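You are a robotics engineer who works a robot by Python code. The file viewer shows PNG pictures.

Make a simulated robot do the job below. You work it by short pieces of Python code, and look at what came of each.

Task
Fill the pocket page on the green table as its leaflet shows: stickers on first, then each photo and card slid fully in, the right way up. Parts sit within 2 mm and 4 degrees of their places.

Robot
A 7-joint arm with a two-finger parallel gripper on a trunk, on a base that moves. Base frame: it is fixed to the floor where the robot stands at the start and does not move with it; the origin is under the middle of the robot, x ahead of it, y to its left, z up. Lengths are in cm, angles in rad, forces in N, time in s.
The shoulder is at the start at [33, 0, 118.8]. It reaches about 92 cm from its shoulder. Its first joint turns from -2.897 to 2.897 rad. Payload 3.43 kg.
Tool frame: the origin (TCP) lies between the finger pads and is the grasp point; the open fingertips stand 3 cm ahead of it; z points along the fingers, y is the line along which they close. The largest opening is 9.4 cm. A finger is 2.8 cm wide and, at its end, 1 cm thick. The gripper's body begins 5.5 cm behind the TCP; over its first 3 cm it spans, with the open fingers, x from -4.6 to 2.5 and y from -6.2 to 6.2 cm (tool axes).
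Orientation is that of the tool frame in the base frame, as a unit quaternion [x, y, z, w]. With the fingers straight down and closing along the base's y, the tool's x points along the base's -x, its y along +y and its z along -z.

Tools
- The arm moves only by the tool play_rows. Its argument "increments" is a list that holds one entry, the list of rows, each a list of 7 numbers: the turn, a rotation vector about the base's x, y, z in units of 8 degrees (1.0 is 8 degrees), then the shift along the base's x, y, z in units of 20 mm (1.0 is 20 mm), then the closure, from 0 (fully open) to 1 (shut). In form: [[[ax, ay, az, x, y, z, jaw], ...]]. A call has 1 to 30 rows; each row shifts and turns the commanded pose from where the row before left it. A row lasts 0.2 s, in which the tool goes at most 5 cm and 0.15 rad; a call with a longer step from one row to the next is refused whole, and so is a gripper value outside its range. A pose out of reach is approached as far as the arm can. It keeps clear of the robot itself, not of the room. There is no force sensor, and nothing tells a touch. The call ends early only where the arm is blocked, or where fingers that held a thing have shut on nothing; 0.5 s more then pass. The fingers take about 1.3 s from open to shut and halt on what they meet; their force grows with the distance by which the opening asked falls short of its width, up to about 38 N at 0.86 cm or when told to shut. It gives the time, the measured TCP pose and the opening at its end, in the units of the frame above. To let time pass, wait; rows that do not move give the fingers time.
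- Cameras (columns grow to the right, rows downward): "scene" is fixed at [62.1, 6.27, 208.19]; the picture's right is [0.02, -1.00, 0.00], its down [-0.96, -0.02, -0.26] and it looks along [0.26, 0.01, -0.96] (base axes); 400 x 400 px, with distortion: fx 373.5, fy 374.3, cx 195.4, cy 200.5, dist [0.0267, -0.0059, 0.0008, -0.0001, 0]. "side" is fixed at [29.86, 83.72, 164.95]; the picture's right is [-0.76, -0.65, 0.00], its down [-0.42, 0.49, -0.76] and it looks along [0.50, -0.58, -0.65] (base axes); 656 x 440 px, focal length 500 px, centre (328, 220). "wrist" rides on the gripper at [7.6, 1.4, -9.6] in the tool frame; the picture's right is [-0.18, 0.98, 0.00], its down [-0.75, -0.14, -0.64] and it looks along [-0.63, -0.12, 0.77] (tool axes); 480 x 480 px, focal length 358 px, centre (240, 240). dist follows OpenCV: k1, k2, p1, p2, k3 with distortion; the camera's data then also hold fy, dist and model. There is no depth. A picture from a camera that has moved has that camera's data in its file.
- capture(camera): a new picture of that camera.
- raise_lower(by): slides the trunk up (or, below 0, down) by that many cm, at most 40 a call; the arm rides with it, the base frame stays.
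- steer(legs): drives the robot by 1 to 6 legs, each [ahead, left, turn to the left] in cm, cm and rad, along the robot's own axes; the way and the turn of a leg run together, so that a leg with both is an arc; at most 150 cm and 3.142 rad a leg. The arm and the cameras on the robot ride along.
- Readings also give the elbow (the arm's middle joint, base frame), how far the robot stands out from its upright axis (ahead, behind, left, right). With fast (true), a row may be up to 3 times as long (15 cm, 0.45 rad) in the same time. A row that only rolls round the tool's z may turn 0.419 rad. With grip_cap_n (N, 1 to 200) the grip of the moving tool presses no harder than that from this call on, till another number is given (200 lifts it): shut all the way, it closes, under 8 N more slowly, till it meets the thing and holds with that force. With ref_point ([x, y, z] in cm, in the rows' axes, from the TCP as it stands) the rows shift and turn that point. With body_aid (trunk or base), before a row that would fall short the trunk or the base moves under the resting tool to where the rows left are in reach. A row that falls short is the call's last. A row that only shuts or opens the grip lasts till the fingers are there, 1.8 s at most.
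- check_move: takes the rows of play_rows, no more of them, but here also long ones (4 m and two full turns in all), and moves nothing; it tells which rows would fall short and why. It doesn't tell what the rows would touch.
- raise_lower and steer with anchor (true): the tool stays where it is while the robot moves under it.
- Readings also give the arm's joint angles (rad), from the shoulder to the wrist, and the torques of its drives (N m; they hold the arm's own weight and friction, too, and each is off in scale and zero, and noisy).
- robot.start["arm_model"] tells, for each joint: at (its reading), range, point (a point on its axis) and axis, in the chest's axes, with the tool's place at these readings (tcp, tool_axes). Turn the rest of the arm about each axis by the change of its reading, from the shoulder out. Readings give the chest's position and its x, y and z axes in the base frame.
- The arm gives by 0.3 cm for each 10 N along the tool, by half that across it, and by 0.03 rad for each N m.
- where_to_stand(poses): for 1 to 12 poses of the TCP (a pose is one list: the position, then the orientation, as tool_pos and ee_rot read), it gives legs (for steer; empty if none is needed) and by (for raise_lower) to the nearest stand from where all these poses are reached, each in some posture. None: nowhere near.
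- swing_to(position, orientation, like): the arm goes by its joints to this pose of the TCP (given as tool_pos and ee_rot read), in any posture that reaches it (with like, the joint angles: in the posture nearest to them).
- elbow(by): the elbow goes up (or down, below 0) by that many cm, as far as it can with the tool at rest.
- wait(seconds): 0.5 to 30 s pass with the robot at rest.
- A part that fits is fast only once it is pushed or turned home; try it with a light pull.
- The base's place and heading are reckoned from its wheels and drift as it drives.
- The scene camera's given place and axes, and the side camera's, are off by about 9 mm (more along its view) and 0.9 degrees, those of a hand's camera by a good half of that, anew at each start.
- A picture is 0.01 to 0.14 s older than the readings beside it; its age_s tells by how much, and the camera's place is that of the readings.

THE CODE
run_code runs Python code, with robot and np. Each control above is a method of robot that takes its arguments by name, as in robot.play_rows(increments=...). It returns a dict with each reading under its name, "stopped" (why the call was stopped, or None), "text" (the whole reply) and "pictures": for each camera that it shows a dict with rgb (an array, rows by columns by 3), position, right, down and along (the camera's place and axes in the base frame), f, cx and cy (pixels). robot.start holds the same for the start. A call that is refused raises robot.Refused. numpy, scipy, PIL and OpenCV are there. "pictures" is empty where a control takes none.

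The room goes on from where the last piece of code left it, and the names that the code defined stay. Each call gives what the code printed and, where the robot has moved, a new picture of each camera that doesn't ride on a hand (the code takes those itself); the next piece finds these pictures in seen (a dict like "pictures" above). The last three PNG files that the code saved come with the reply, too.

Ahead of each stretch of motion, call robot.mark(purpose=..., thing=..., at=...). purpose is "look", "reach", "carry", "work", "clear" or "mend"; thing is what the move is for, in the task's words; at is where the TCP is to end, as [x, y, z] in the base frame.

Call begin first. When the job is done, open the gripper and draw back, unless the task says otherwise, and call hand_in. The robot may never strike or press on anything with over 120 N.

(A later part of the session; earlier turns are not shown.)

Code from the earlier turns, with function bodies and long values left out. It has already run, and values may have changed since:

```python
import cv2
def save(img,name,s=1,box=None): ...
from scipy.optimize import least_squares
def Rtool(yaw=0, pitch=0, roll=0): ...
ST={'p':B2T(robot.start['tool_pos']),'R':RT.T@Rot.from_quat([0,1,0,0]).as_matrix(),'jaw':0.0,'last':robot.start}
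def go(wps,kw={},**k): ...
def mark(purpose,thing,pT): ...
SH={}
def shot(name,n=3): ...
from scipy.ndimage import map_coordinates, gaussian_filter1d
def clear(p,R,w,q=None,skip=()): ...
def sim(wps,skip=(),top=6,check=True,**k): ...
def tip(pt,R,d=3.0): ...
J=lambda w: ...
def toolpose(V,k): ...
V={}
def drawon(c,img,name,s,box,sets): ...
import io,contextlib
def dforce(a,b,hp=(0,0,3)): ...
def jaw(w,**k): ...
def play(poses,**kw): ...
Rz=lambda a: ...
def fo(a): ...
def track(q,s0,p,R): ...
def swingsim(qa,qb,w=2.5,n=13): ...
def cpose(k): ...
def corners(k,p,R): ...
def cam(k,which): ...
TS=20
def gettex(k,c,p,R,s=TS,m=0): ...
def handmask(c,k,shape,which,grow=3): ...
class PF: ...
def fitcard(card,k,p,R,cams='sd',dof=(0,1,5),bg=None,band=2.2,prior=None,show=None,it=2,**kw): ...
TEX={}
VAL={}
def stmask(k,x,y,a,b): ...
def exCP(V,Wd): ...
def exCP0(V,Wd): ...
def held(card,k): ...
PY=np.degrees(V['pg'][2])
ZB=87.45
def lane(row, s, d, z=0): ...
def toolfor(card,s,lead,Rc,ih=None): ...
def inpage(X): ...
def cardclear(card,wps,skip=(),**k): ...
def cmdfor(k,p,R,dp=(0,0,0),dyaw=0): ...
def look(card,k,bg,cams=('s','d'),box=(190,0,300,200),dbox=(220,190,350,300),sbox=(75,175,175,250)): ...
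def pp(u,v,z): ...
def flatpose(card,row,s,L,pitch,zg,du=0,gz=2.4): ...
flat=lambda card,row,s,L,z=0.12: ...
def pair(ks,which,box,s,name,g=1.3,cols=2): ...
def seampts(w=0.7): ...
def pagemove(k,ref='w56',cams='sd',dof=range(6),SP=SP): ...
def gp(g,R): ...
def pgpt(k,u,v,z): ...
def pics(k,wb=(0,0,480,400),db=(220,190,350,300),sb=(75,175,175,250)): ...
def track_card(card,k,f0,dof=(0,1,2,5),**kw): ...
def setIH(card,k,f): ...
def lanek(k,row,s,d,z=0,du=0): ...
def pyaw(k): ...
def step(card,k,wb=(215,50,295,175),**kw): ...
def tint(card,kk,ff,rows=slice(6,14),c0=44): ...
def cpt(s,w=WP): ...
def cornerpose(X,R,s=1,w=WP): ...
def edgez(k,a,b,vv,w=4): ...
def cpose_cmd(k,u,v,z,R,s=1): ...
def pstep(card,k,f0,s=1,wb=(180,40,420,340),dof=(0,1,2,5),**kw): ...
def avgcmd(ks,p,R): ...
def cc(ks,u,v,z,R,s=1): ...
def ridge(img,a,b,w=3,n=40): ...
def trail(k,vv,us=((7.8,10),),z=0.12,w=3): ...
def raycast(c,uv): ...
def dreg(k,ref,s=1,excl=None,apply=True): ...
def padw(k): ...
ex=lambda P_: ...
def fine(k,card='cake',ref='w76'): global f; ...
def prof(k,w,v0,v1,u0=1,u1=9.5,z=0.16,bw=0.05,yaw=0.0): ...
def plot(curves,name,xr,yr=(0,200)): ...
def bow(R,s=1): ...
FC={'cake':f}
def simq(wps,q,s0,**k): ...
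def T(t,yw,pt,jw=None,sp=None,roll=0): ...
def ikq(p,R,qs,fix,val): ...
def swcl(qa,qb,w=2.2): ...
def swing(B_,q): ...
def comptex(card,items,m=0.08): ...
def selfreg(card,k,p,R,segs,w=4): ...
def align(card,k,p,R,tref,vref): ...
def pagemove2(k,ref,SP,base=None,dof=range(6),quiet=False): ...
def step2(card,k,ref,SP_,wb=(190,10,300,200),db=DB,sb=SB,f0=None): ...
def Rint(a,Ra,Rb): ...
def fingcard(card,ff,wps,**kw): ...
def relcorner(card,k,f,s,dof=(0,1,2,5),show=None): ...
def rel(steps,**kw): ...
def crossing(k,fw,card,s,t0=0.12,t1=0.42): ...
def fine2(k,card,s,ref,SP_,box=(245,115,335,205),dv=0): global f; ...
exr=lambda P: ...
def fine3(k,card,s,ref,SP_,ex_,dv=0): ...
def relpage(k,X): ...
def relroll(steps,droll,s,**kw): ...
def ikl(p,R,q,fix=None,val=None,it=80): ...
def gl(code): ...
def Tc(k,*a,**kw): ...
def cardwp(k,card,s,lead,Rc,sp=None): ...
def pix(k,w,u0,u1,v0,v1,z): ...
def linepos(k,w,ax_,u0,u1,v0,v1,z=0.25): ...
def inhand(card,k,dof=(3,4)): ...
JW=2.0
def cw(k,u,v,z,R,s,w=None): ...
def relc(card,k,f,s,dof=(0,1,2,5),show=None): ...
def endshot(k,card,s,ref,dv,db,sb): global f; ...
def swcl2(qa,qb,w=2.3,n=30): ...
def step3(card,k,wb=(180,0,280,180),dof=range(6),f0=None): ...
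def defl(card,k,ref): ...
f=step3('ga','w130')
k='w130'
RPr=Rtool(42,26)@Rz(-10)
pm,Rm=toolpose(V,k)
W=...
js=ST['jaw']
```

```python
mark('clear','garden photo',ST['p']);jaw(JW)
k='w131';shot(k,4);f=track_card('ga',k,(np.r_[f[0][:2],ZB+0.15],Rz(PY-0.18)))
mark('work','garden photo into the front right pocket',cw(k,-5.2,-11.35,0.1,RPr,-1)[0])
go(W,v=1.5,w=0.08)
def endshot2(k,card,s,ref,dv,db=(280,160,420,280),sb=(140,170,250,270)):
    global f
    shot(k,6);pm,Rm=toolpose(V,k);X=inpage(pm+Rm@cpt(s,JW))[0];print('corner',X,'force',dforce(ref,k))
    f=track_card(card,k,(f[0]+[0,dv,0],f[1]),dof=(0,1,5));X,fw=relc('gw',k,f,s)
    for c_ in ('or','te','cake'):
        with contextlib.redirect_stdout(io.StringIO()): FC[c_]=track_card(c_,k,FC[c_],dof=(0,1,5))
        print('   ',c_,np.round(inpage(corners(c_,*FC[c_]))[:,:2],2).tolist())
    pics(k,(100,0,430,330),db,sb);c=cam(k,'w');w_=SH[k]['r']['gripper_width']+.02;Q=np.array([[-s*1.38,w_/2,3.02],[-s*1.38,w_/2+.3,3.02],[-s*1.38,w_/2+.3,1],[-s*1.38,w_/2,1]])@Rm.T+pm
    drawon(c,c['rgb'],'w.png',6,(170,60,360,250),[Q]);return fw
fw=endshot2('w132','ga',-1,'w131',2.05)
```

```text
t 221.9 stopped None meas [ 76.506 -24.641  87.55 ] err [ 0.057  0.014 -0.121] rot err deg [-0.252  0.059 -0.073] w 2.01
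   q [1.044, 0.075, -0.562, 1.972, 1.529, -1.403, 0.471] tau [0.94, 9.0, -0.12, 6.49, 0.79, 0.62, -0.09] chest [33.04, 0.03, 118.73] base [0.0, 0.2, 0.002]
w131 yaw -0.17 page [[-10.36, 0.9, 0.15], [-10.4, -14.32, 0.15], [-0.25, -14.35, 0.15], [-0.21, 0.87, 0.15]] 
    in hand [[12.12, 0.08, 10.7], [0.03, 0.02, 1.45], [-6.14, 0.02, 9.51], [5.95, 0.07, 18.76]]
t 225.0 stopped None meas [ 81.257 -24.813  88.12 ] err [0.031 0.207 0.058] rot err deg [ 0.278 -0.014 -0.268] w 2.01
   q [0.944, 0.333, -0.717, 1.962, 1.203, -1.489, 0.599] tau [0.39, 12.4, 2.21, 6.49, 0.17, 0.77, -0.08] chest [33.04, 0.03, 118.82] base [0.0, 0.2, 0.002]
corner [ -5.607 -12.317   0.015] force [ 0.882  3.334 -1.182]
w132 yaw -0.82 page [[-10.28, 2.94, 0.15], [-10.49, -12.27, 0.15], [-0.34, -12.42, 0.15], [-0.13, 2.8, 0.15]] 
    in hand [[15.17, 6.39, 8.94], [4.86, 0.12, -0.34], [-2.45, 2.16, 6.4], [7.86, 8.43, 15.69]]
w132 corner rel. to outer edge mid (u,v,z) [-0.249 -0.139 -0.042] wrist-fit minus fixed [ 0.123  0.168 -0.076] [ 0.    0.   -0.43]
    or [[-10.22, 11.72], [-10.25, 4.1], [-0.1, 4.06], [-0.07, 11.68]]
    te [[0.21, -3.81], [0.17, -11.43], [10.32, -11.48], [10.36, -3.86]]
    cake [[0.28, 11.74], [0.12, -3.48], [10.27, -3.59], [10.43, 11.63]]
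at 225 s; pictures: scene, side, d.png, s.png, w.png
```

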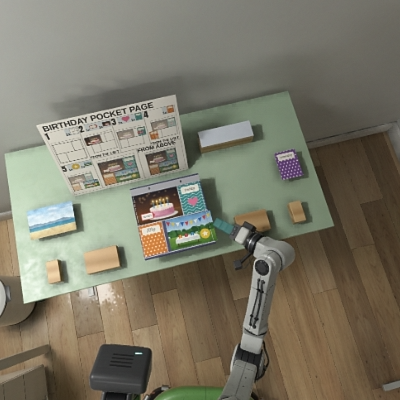

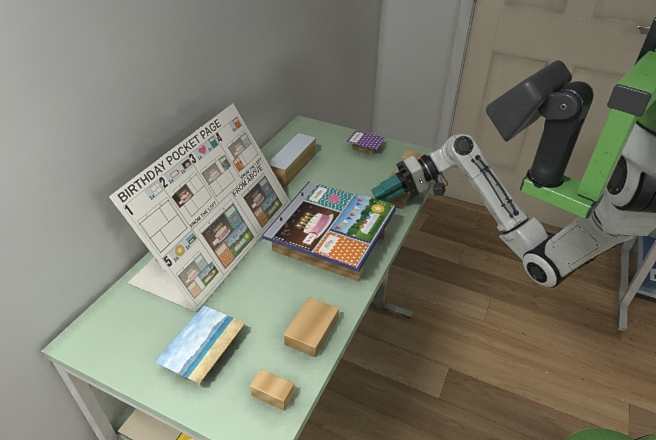

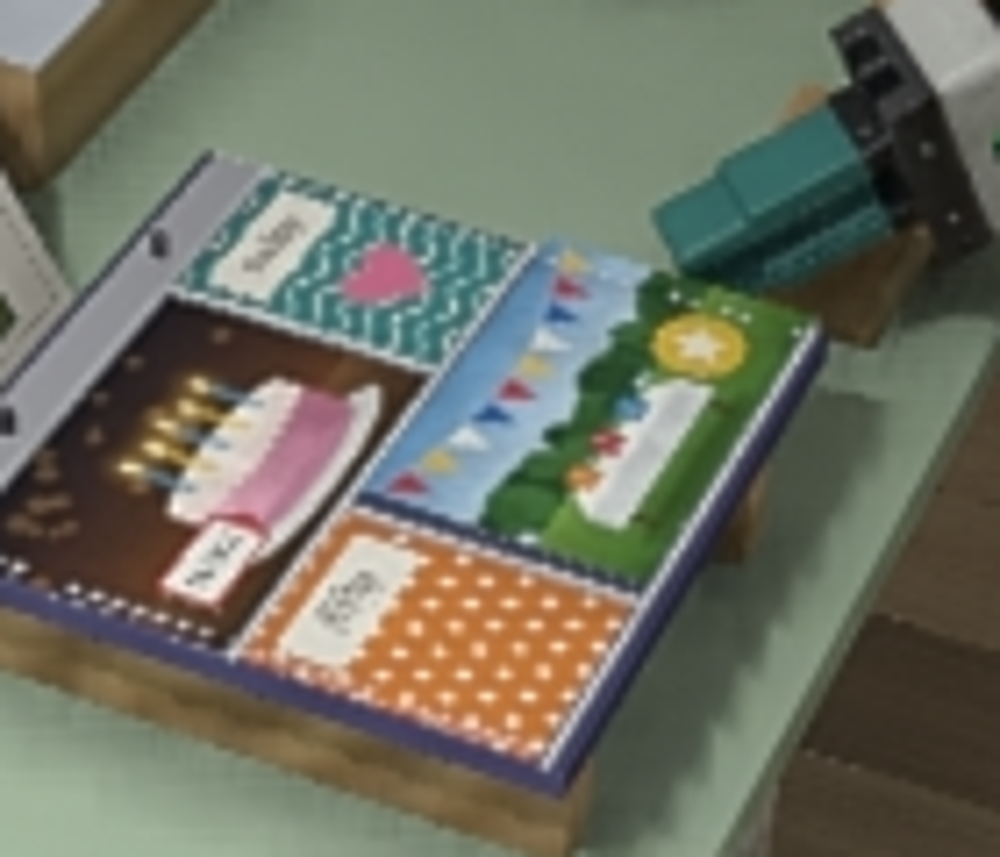

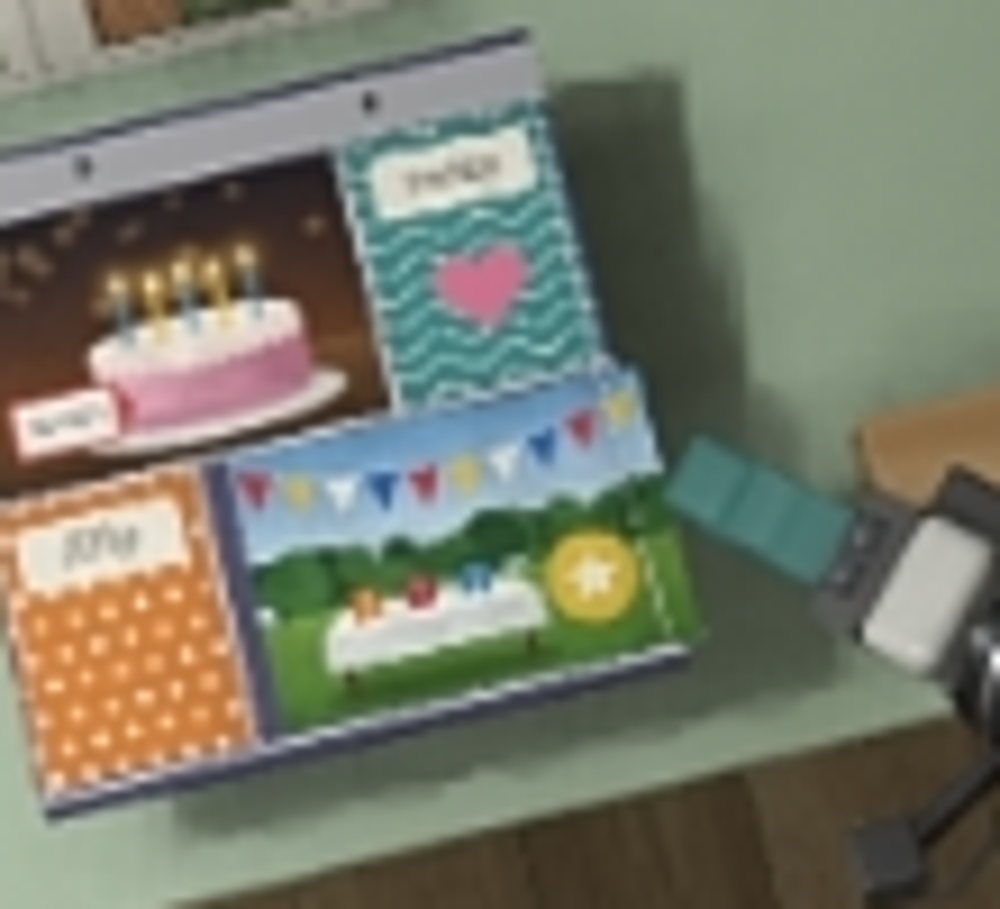

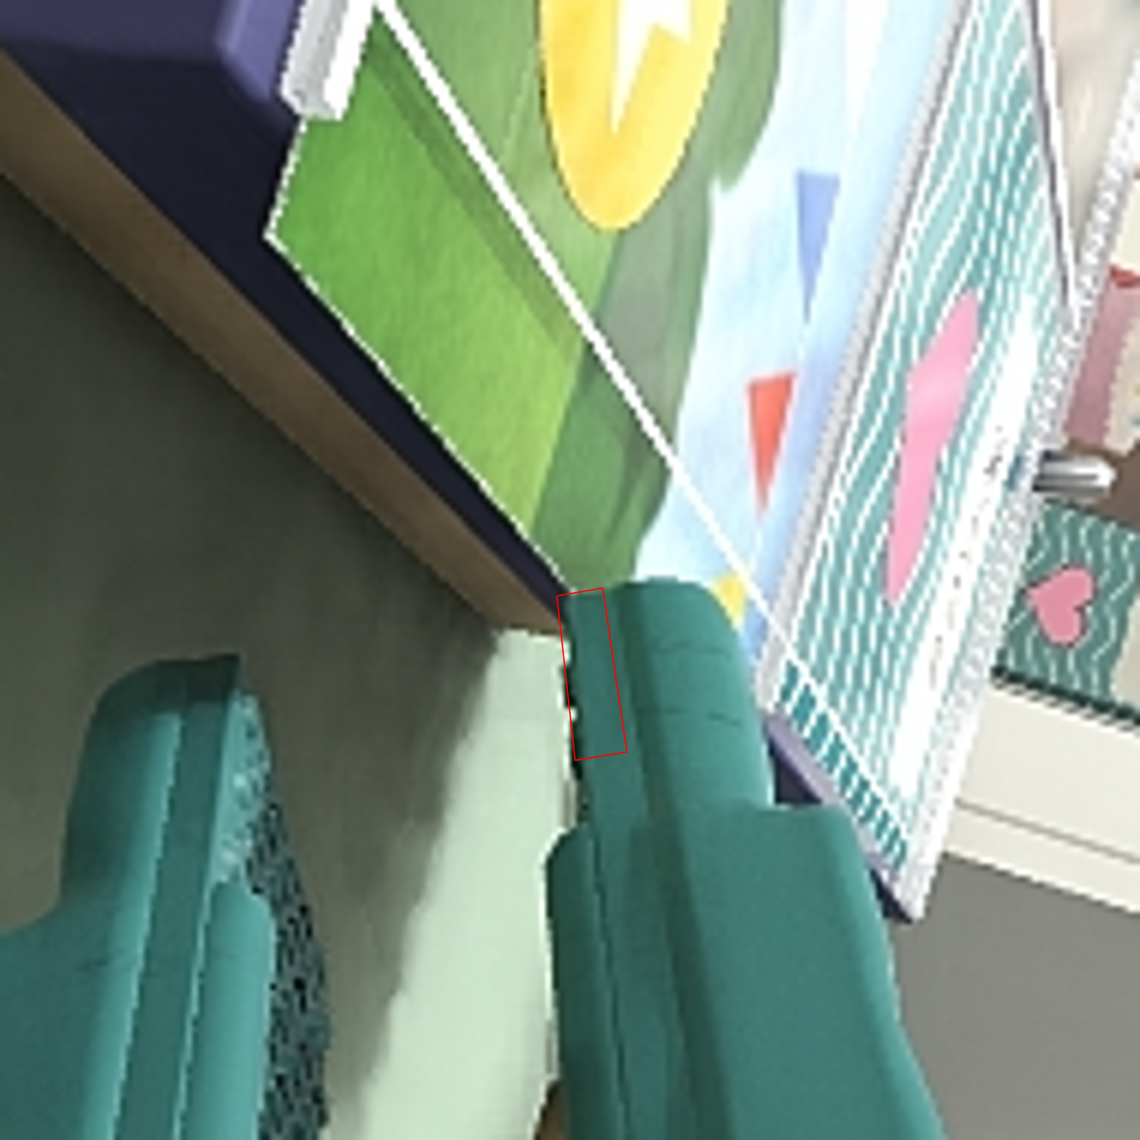

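```python
rel([(0,0.15,0),(0,0.18,0),(0.03,0.18,0),(0.1,0.15,0),(0.12,0.14,0),(0.12,0.12,0),(0.12,0.1,0),(0.08,0.08,0)])
fw=endshot2('w133','ga',-1,'w132',0.85)
```

```text
t 226.8 stopped None meas [ 81.563 -24.222  88.09 ] err [-0.229 -0.305  0.028] rot err deg [ 0.155 -0.019 -0.195] w 2.01
   q [0.927, 0.332, -0.723, 1.967, 1.187, -1.477, 0.609] tau [-3.1, 10.42, -1.23, 5.77, 0.8, 0.26, -0.11] chest [33.09, 0.0, 118.85] base [0.0, 0.2, 0.002]
corner [ -5.259 -11.649   0.073] force [-3.089 -5.577  3.819]
w133 yaw -0.76 page [[-10.26, 3.78, 0.15], [-10.46, -11.44, 0.15], [-0.31, -11.57, 0.15], [-0.11, 3.65, 0.15]] 
    in hand [[15.51, 6.38, 8.86], [5.22, 0.08, -0.42], [-2.1, 2.11, 6.32], [8.19, 8.41, 15.59]]
w133 corner rel. to outer edge mid (u,v,z) [ 0.147 -0.205  0.016] wrist-fit minus fixed [ 0.048  0.069 -0.075] [ 0.    0.   -0.45]
    or [[-10.15, 11.87], [-10.23, 4.25], [-0.08, 4.14], [-0.0, 11.76]]
    te [[0.24, -3.77], [0.17, -11.39], [10.32, -11.48], [10.38, -3.86]]
    cake [[0.32, 11.77], [0.12, -3.45], [10.27, -3.58], [10.47, 11.64]]
at 227 s; pictures: scene, side, d.png, s.png, w.png
```

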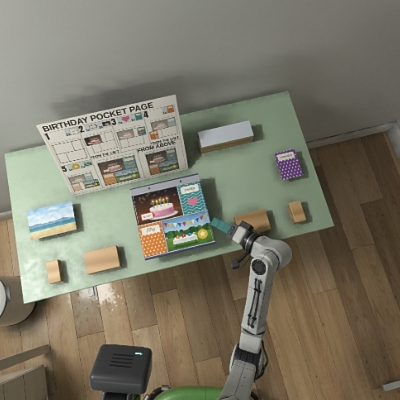

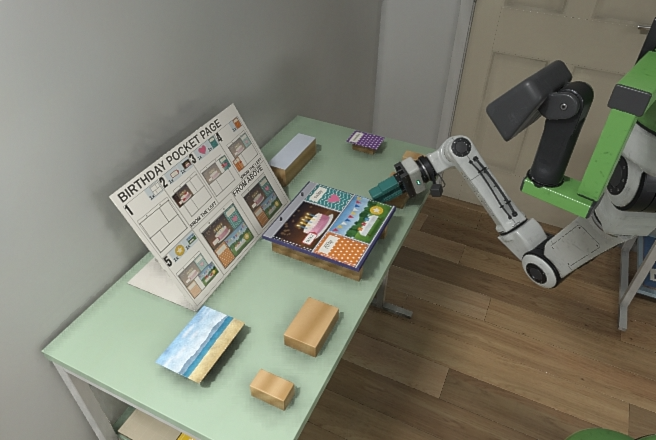

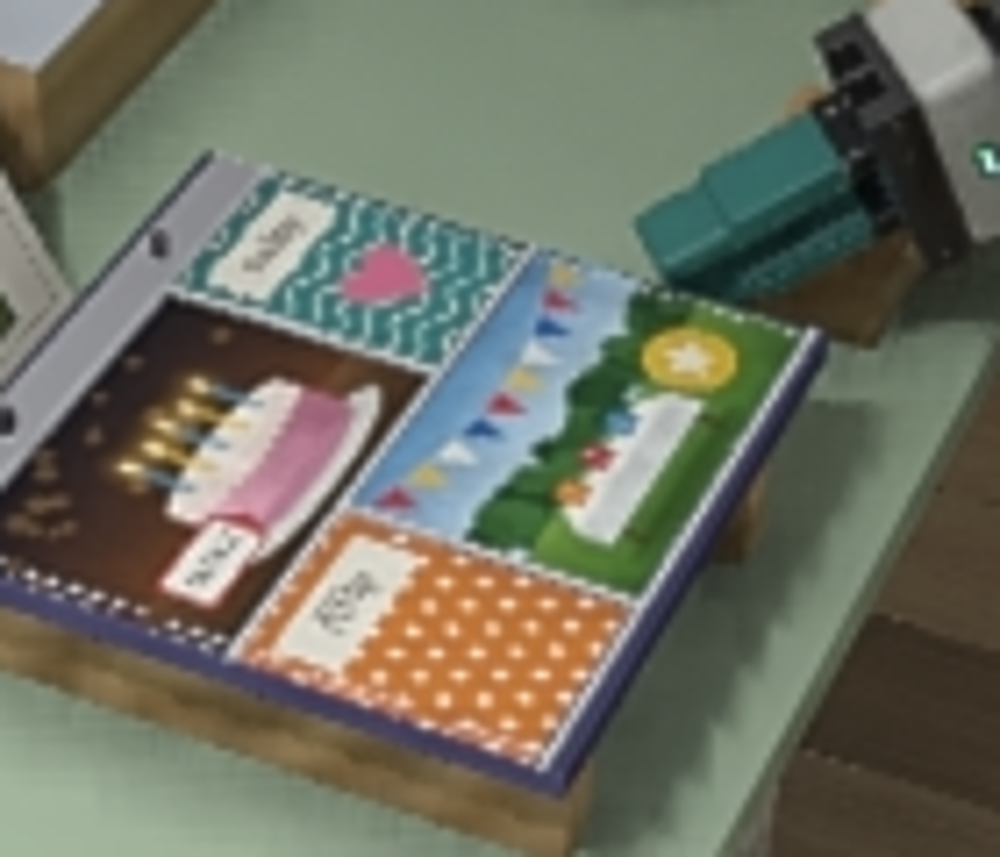

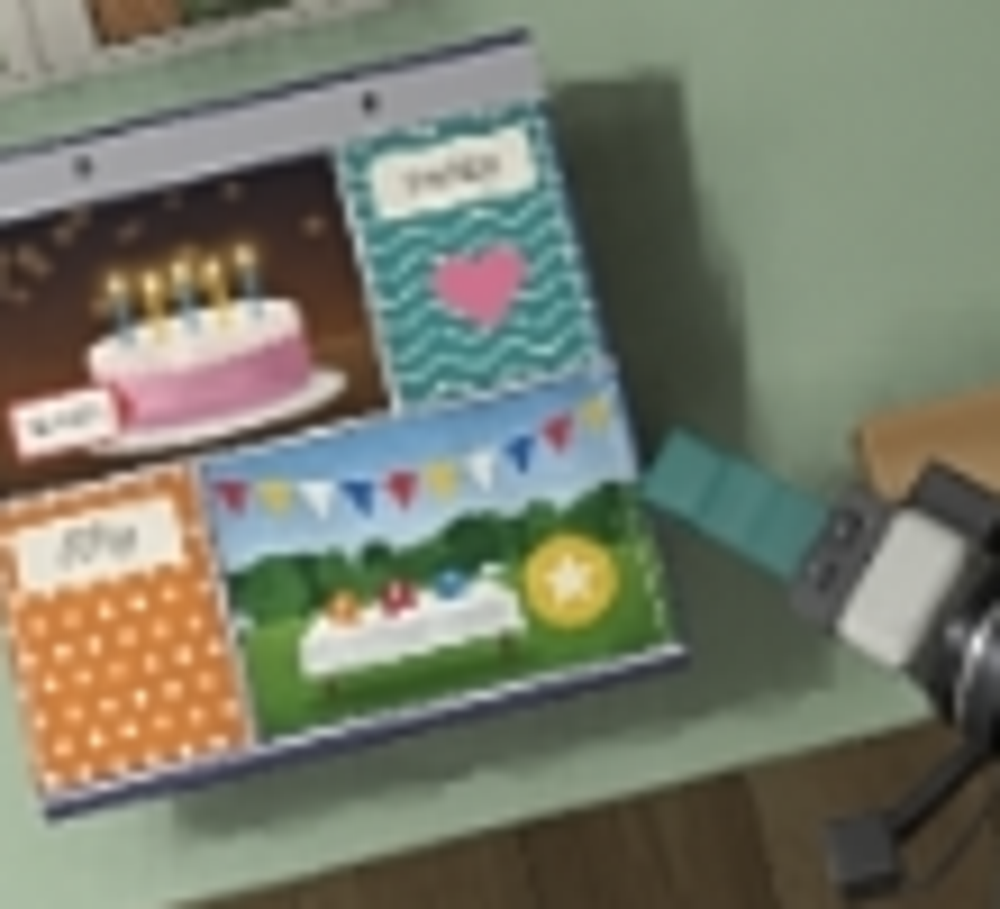

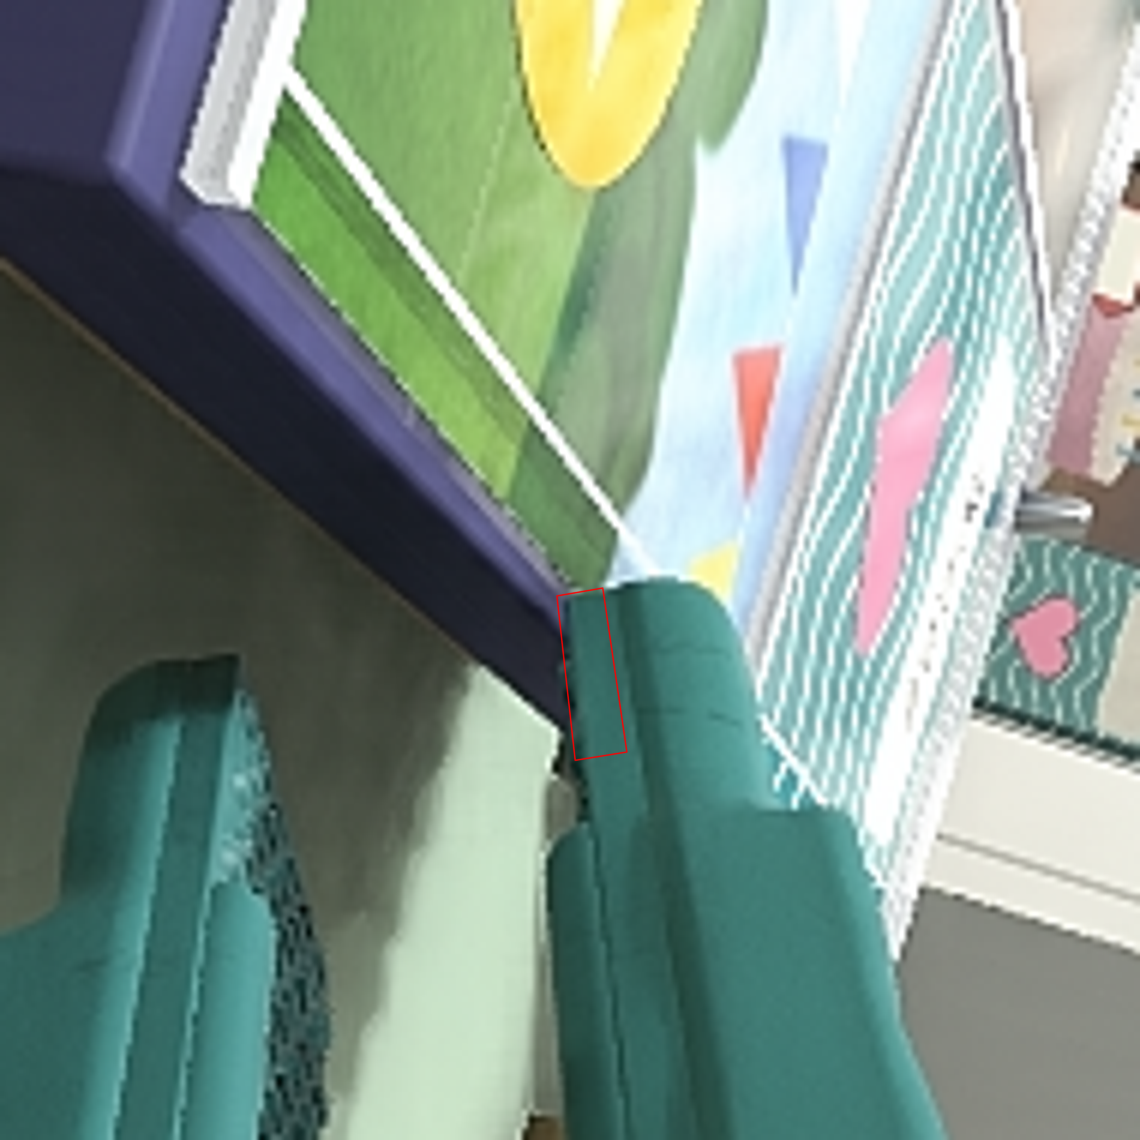

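```python
def relroll(steps,droll,s,**kw):
    ps=[];R0=ST['R'].copy();X=ST['p']+R0@cpt(s,JW);n=len(steps)
    for i,(du,dv,dz) in enumerate(steps):
        X=X+Rz(PY)@[du,dv,dz];R=R0@Rz(droll*min(1,(i+1)/max(n-1,1)));ps.append((X-R@cpt(s,JW),R,ST['jaw']))
    return ps
ps=relroll([(0.0,0,0.008)]*5,-8,-1)
print(sorted((round(float(v),2),k_) for k_,v in clear(*ps[-1][:2],JW).items())[:4],ps[-1][1][:,1])
play(ps)
fw=endshot2('w134','ga',-1,'w132',0.1)
```

```text
[(-0.09, ('fup', 'board')), (0.87, ('flo', 'board')), (2.82, ('fup', 'pedestal')), (3.19, ('rail', 'cake'))] [0.101 0.505 0.857]
t 228.0 stopped None meas [ 81.907 -23.984  88.38 ] err [-0.015 -0.065  0.08 ] rot err deg [-0.024 -0.247 -0.134] w 2.02
   q [0.927, 0.337, -0.731, 1.969, 1.185, -1.47, 0.478] tau [-0.54, 11.42, -0.17, 6.01, 0.51, -0.22, -0.12] chest [33.11, 0.02, 118.84] base [0.0, 0.2, 0.002]
corner [ -5.094 -11.348   0.127] force [ 2.212 -2.937  2.514]
w134 yaw -0.39 page [[-10.28, 3.96, 0.15], [-10.38, -11.26, 0.15], [-0.23, -11.33, 0.15], [-0.13, 3.89, 0.15]] 
    in hand [[14.67, 8.22, 8.67], [5.31, 0.52, -0.53], [-2.18, 1.52, 6.25], [7.19, 9.21, 15.45]]
w134 corner rel. to outer edge mid (u,v,z) [ 0.181 -0.093  0.033] wrist-fit minus fixed [ 0.029  0.052 -0.034] [0.   0.   0.05]
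    or [[-10.15, 11.88], [-10.23, 4.26], [-0.08, 4.15], [0.0, 11.77]]
    te [[0.23, -3.77], [0.16, -11.38], [10.31, -11.48], [10.38, -3.86]]
    cake [[0.32, 11.78], [0.11, -3.44], [10.26, -3.58], [10.47, 11.64]]
at 228 s; pictures: scene, side, d.png, s.png, w.png
```

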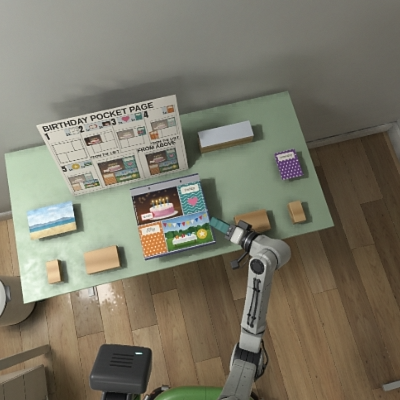

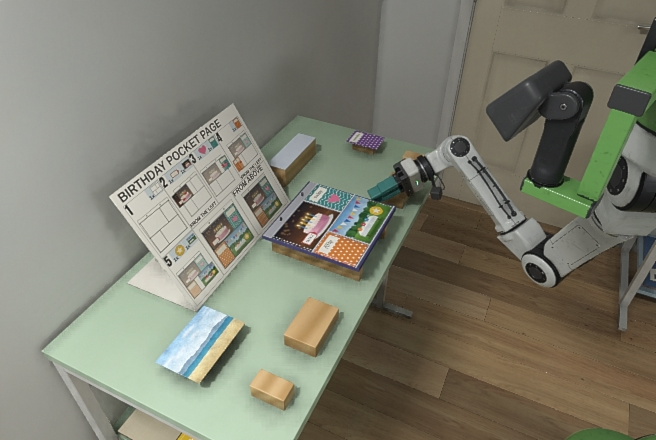

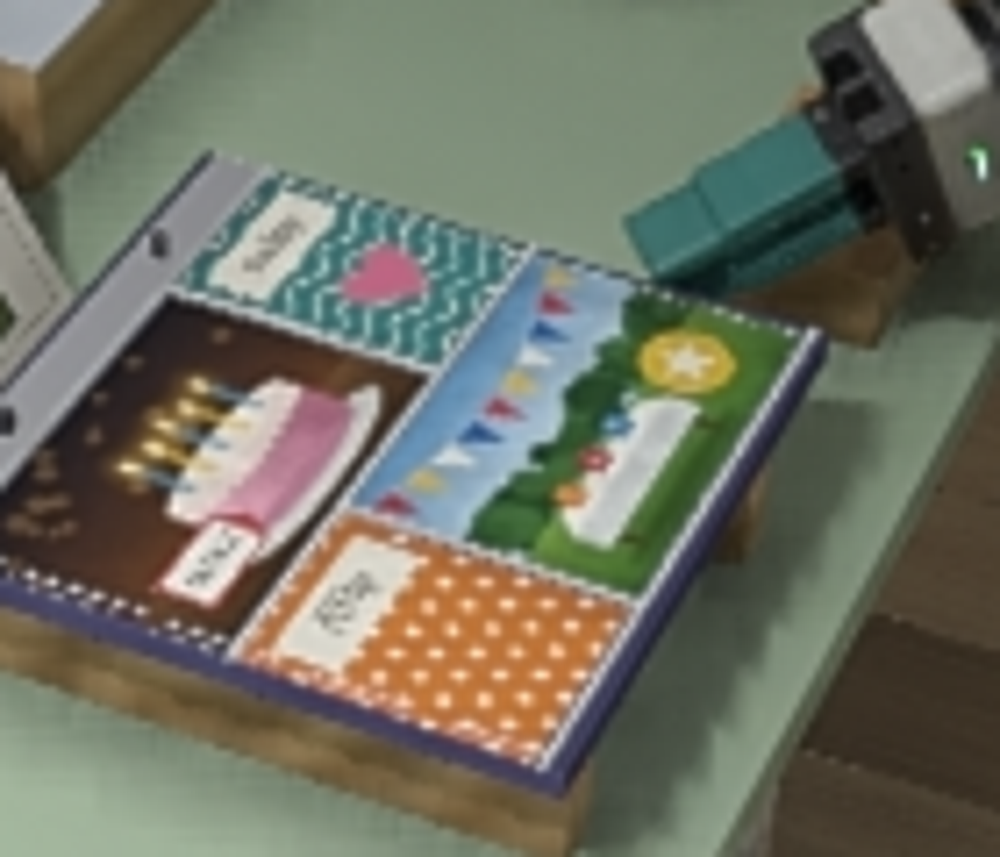

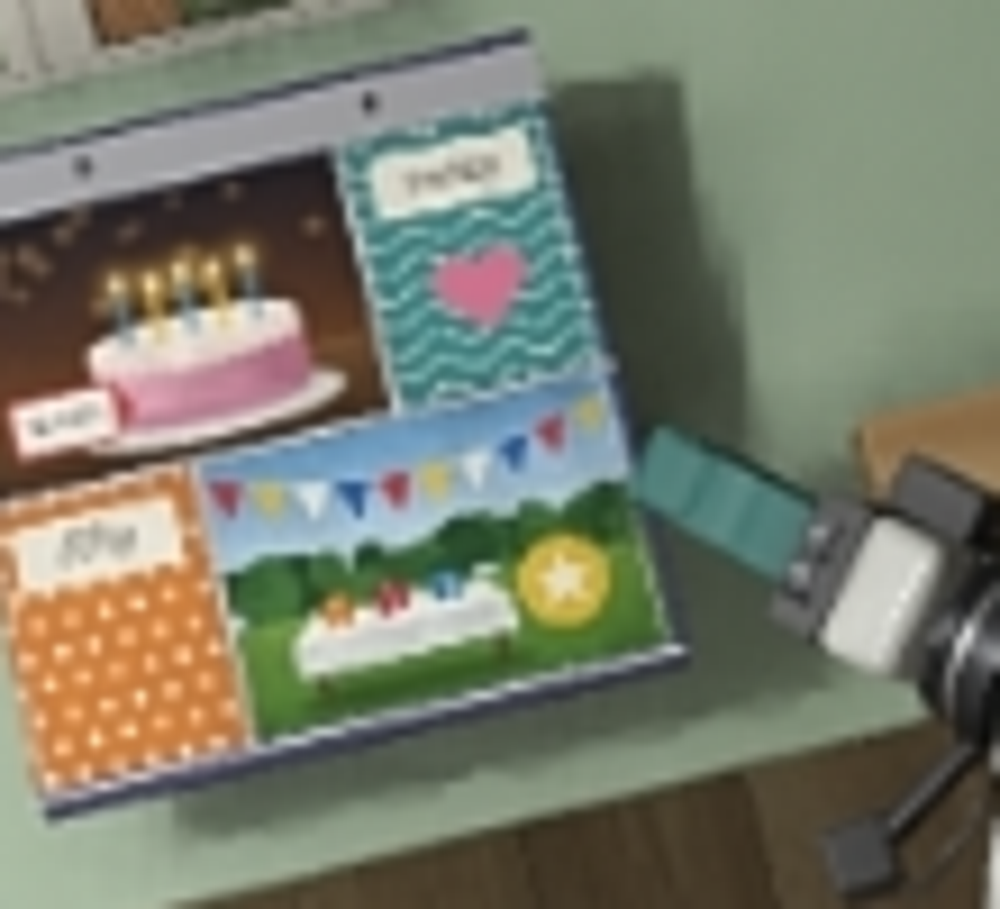

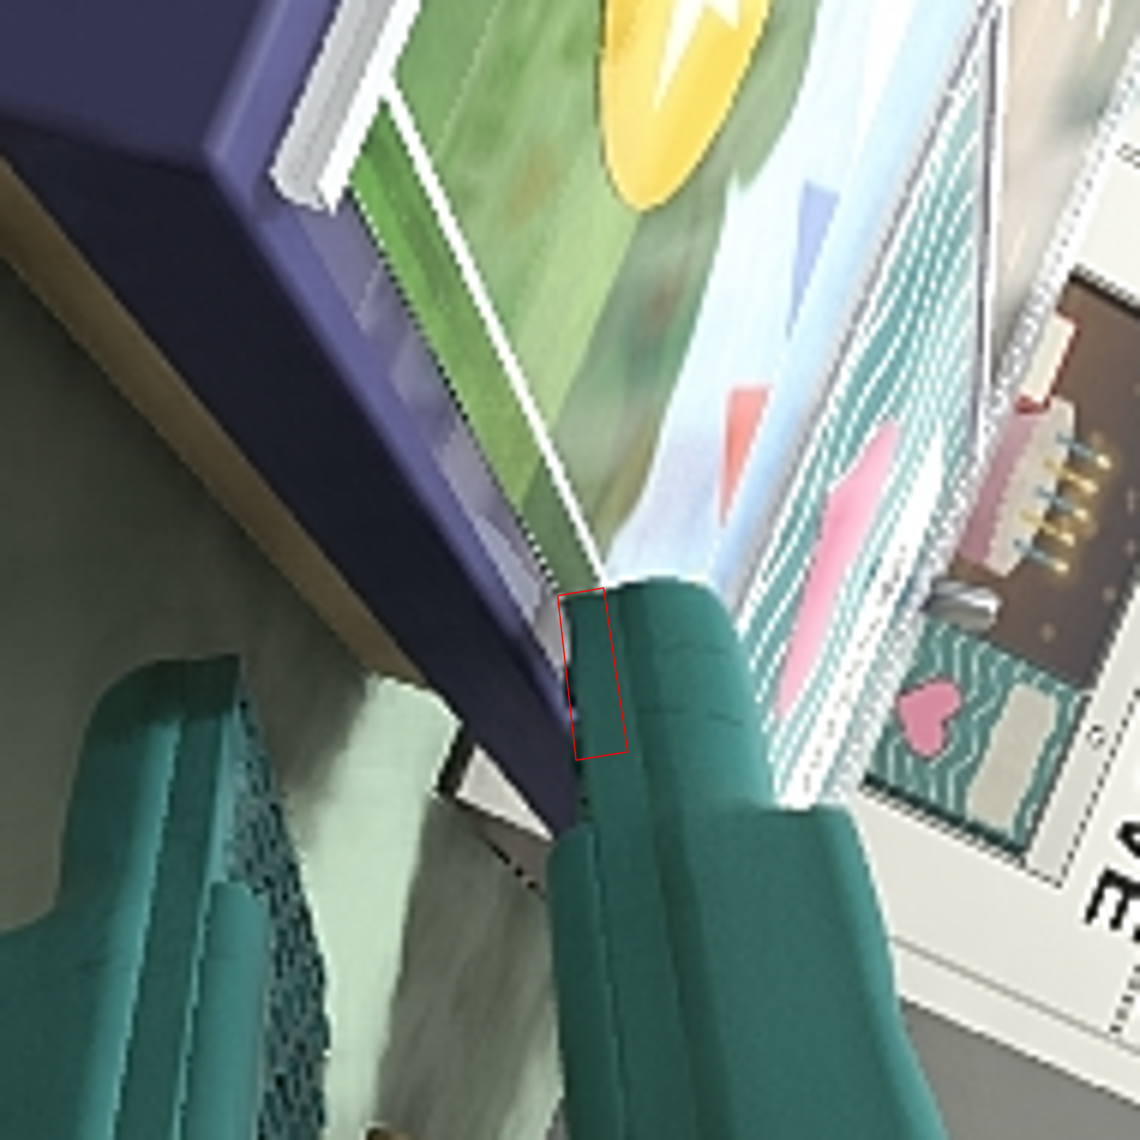

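```python
FC['ga']=f
tipnow=ST['p']+3*ST['R'][:,2];RE=Rtool(42,28)@Rz(-6)
W=[(ST['p']+[0,-0.3,0.4],ST['R'],None,0.35),(ST['p']+[-1.0,-2.8,2.5],Rint(.2,ST['R'],RE),J(2.2),2),(tip(tipnow+[-5,-6,8],RE),Rint(.7,ST['R'],RE),J(7)),(tip(tipnow+[-10,-8,14],RE),RE,0.0)]
sim(W,v=3)
mark('clear','garden photo',W[-1][0]);go(W,v=3)
k='w135';shot(k,8)
for c_ in ('or','te','cake','ga'): FC[c_]=track_card(c_,k,FC[c_])
print(SH[k]['r']['gripper_width'])
pics(k,db=(250,165,410,295),sb=(120,160,240,270))
```

```text
10 rows; end q [ 1.11  0.53 -0.56  2.2   1.5  -1.78  0.96] ik err 0.0
   [(('fup', 'board'), (-0.05, 0)), (('flo', 'board'), (0.81, 1)), (('fup', 'pedestal'), (2.86, 0)), (('rail', 'cake'), (3.22, 0)), (('flo', 'pedestal'), (3.68, 0)), (('body', 'cake'), (4.33, 0))]
10 rows: every row is in reach
t 230.3 stopped None meas [ 71.945 -31.816 102.37 ] err [-0.011  0.062 -0.034] rot err deg [-0.089 -0.164  0.114] w 9.37
   q [1.105, 0.529, -0.564, 2.199, 1.496, -1.773, 0.958] tau [0.47, 13.83, 2.64, 3.55, 0.22, 0.87, -0.08] chest [33.1, 0.03, 118.81] base [0.0, 0.2, 0.002]
w135 yaw -0.56 page [[-10.16, 11.86, 0.15], [-10.23, 4.24, 0.15], [-0.08, 4.14, 0.15], [-0.01, 11.76, 0.15]] 
    in hand [[21.41, 2.06, 31.02], [16.07, -0.94, 26.48], [8.9, 1.82, 33.11], [14.24, 4.82, 37.64]]
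w135 yaw -0.45 page [[0.23, -3.78, 0.14], [0.17, -11.4, 0.14], [10.32, -11.48, 0.14], [10.38, -3.86, 0.14]] 
    in hand [[3.08, -1.2, 28.67], [-2.27, -4.19, 24.14], [-9.43, -1.42, 30.78], [-4.08, 1.57, 35.3]]
w135 yaw -0.73 page [[0.31, 11.77, 0.17], [0.11, -3.45, 0.17], [10.26, -3.58, 0.17], [10.46, 11.64, 0.17]] 
    in hand [[14.02, 4.93, 37.85], [3.39, -1.07, 28.77], [-3.81, 1.67, 35.38], [6.83, 7.68, 44.46]]
w135 yaw -0.32 page [[-10.28, 3.92, 0.14], [-10.37, -11.3, 0.14], [-0.22, -11.35, 0.14], [-0.13, 3.87, 0.14]] 
    in hand [[15.89, -1.09, 26.27], [5.18, -7.06, 17.26], [-1.97, -4.28, 23.91], [8.74, 1.69, 32.92]]
9.37
at 230 s; pictures: scene, side, w.png, d.png, s.png
```

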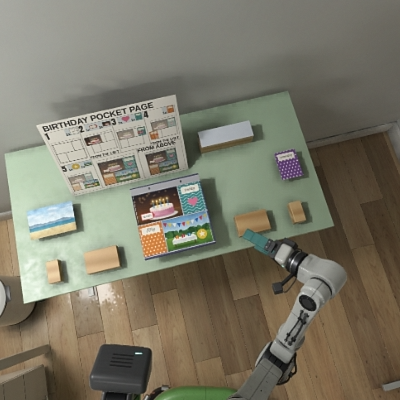

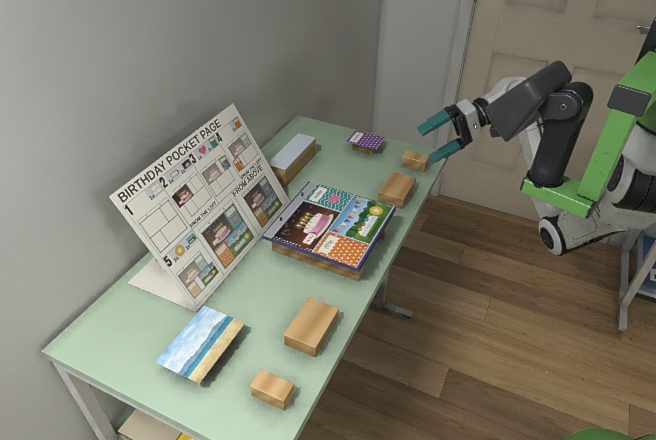

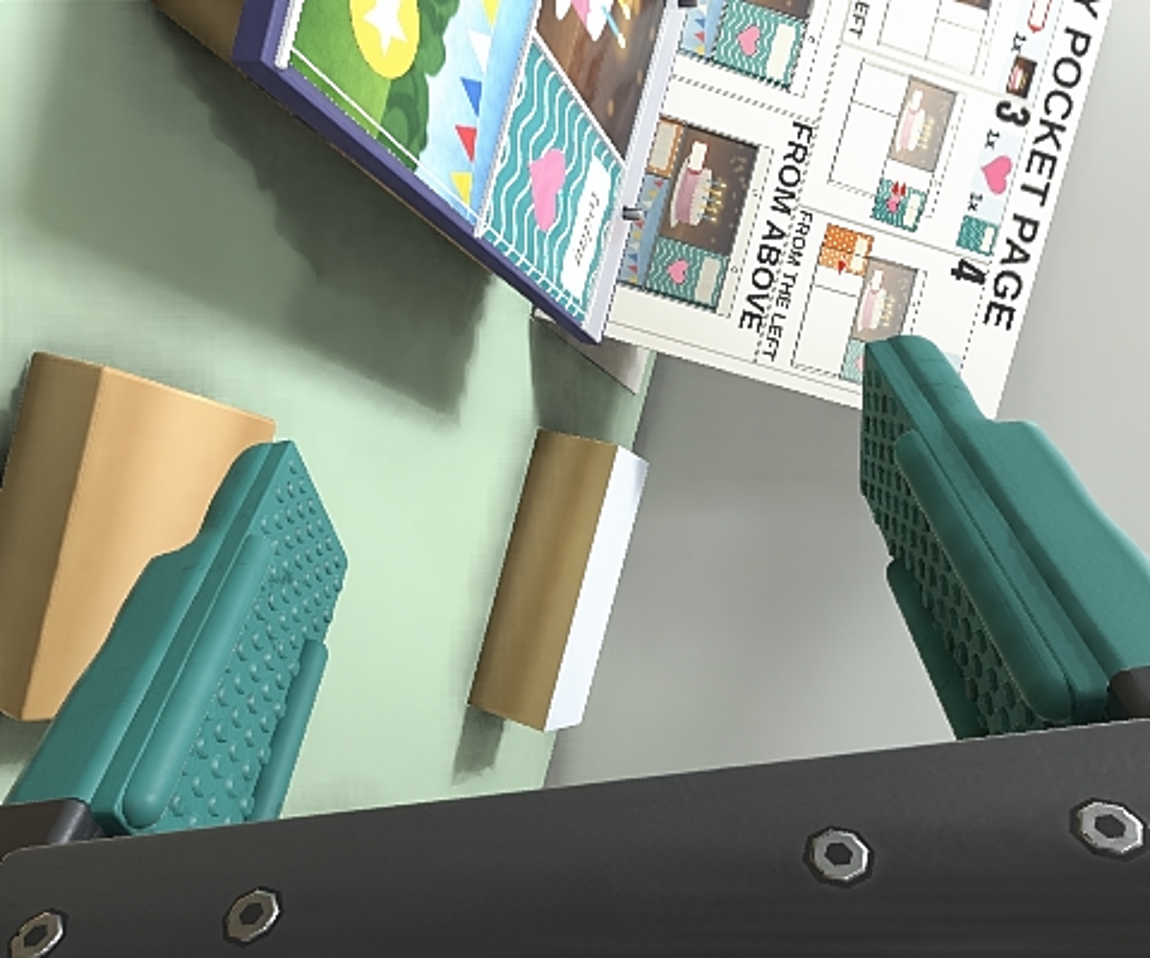

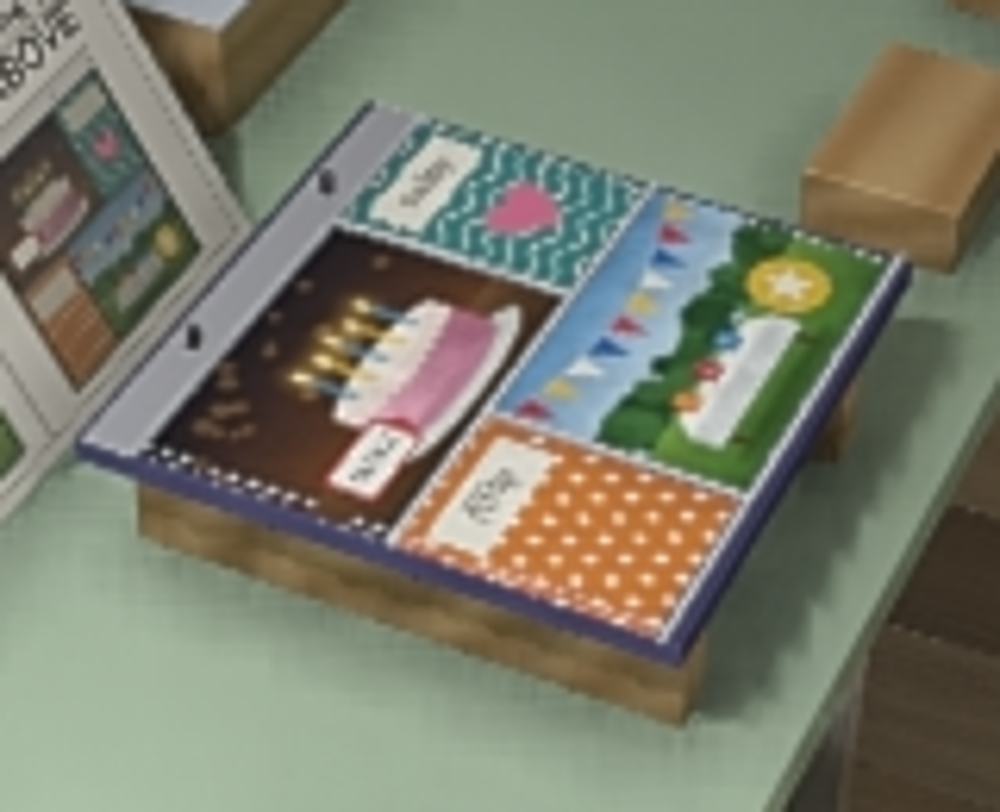

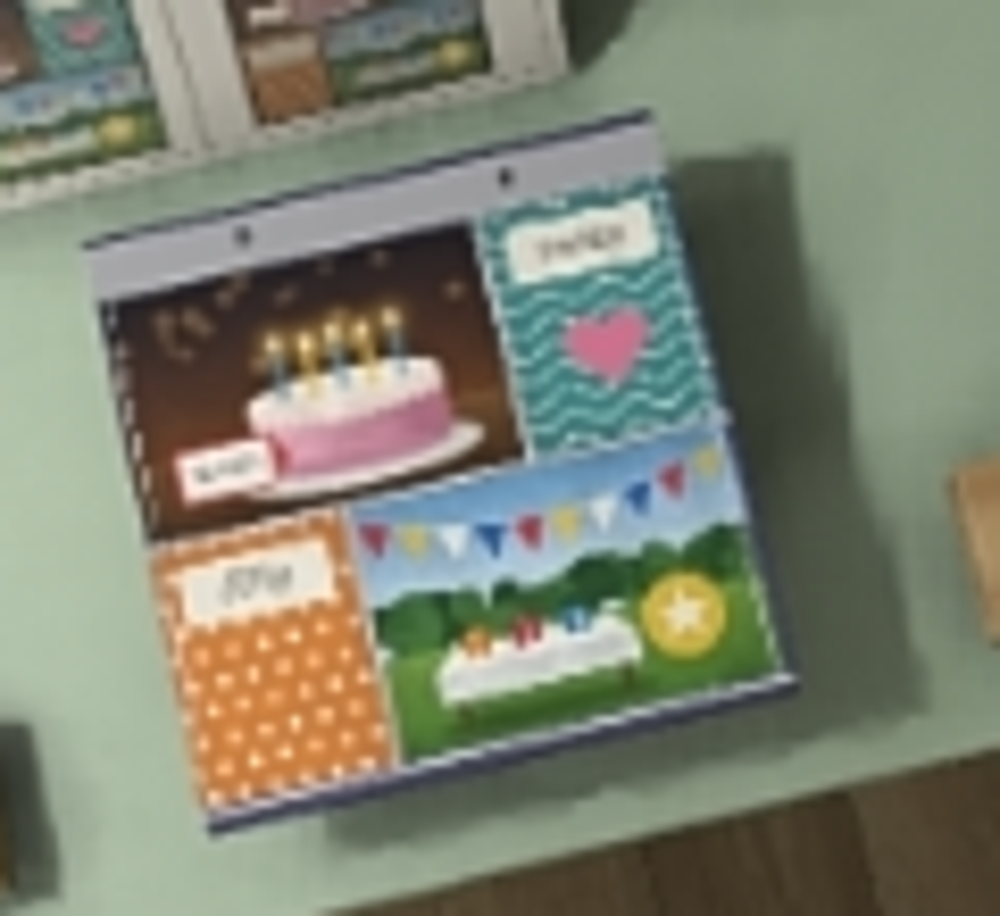

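```python
def stshift(card,tex,k,w,ff,sel):
    with contextlib.redirect_stdout(io.StringIO()):
        old=VAL[tex];T_=TEX[tex];m=cv2.dilate(sel(T_).astype(np.uint8),np.ones((17,17)));VAL[tex]=(1-m).astype(np.float32)*(1 if old is None else old)
        g=fitcard(tex,k,*ff,cams=w,dof=(0,1,2,5) if w=='w' else (0,1,5),band=-4 if w=='w' else -1.5,it=3);VAL[tex]=old
    t=gettex(card,cam(k,w),*g);bl=lambda I:cv2.GaussianBlur(I,(0,0),3);A=bl(T_);Bm=bl(t);Y,X=np.nonzero(m);a=np.c_[A[Y,X],np.ones(len(X))]
    def fn(x):
        dx,dy=X-X.mean(),Y-Y.mean();b=np.stack([map_coordinates(Bm[...,i].astype(float),[Y+x[1]+dx*x[2]/57.3,X+x[0]-dy*x[2]/57.3],order=1) for i in range(3)],1);return (b-a@np.linalg.lstsq(a,b,rcond=None)[0]).ravel()
    s=least_squares(fn,np.zeros(3),jac=lambda x:np.array([(fn(x+.2*e)-fn(x-.2*e))/.4 for e in np.eye(3)]).T);print(card,k,w,'sticker shift mm',np.round(s.x[:2]/TS*10,2),'deg',round(s.x[2],1));return t
def box(x0,x1,y0,y1):
    def sel(T_): m=np.zeros(T_.shape[:2],bool);m[int(y0*TS):int(y1*TS),int(x0*TS):int(x1*TS)]=1;return m
    return sel
rows=[]
for card,tex,sel,kw_ in (('cake','cake',box(1.6,5.9,6.6,8.7),None),('te','te',box(2.2,5.5,4.6,7.8),'w135'),('ga','gw',box(10.3,13.5,5.4,8.7),'w135')):
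    t=stshift(card,tex,'w135','d',FC[card],sel);stshift(card,tex,'w135','s',FC[card],sel)
    if kw_: t=stshift(card,tex,kw_,'w',FC[card],sel)
    rows.append(np.vstack([TEX[tex],t]))
save(np.clip(np.hstack(rows),0,255).astype(np.uint8),'x.png',1.8)
a=SH['start']['s']['rgb'][80:320,0:350];b=SH['w135']['s']['rgb'][80:320,0:350]
save(np.clip(np.vstack([a,b]),0,255).astype(np.uint8),'y.png',2.6)
```

```text
cake w135 d sticker shift mm [5.39 3.3 ] deg -0.1
cake w135 s sticker shift mm [5.81 3.89] deg 0.1
te w135 d sticker shift mm [0.18 0.03] deg 0.2
te w135 s sticker shift mm [-0.38 -0.17] deg 0.1
te w135 w sticker shift mm [-0.17 -0.03] deg 0.3
ga w135 d sticker shift mm [0.41 0.19] deg -0.1
ga w135 s sticker shift mm [0.01 0.14] deg -0.4
ga w135 w sticker shift mm [12.72 -6.79] deg -1.4
at 230 s; pictures: x.png, y.png
```

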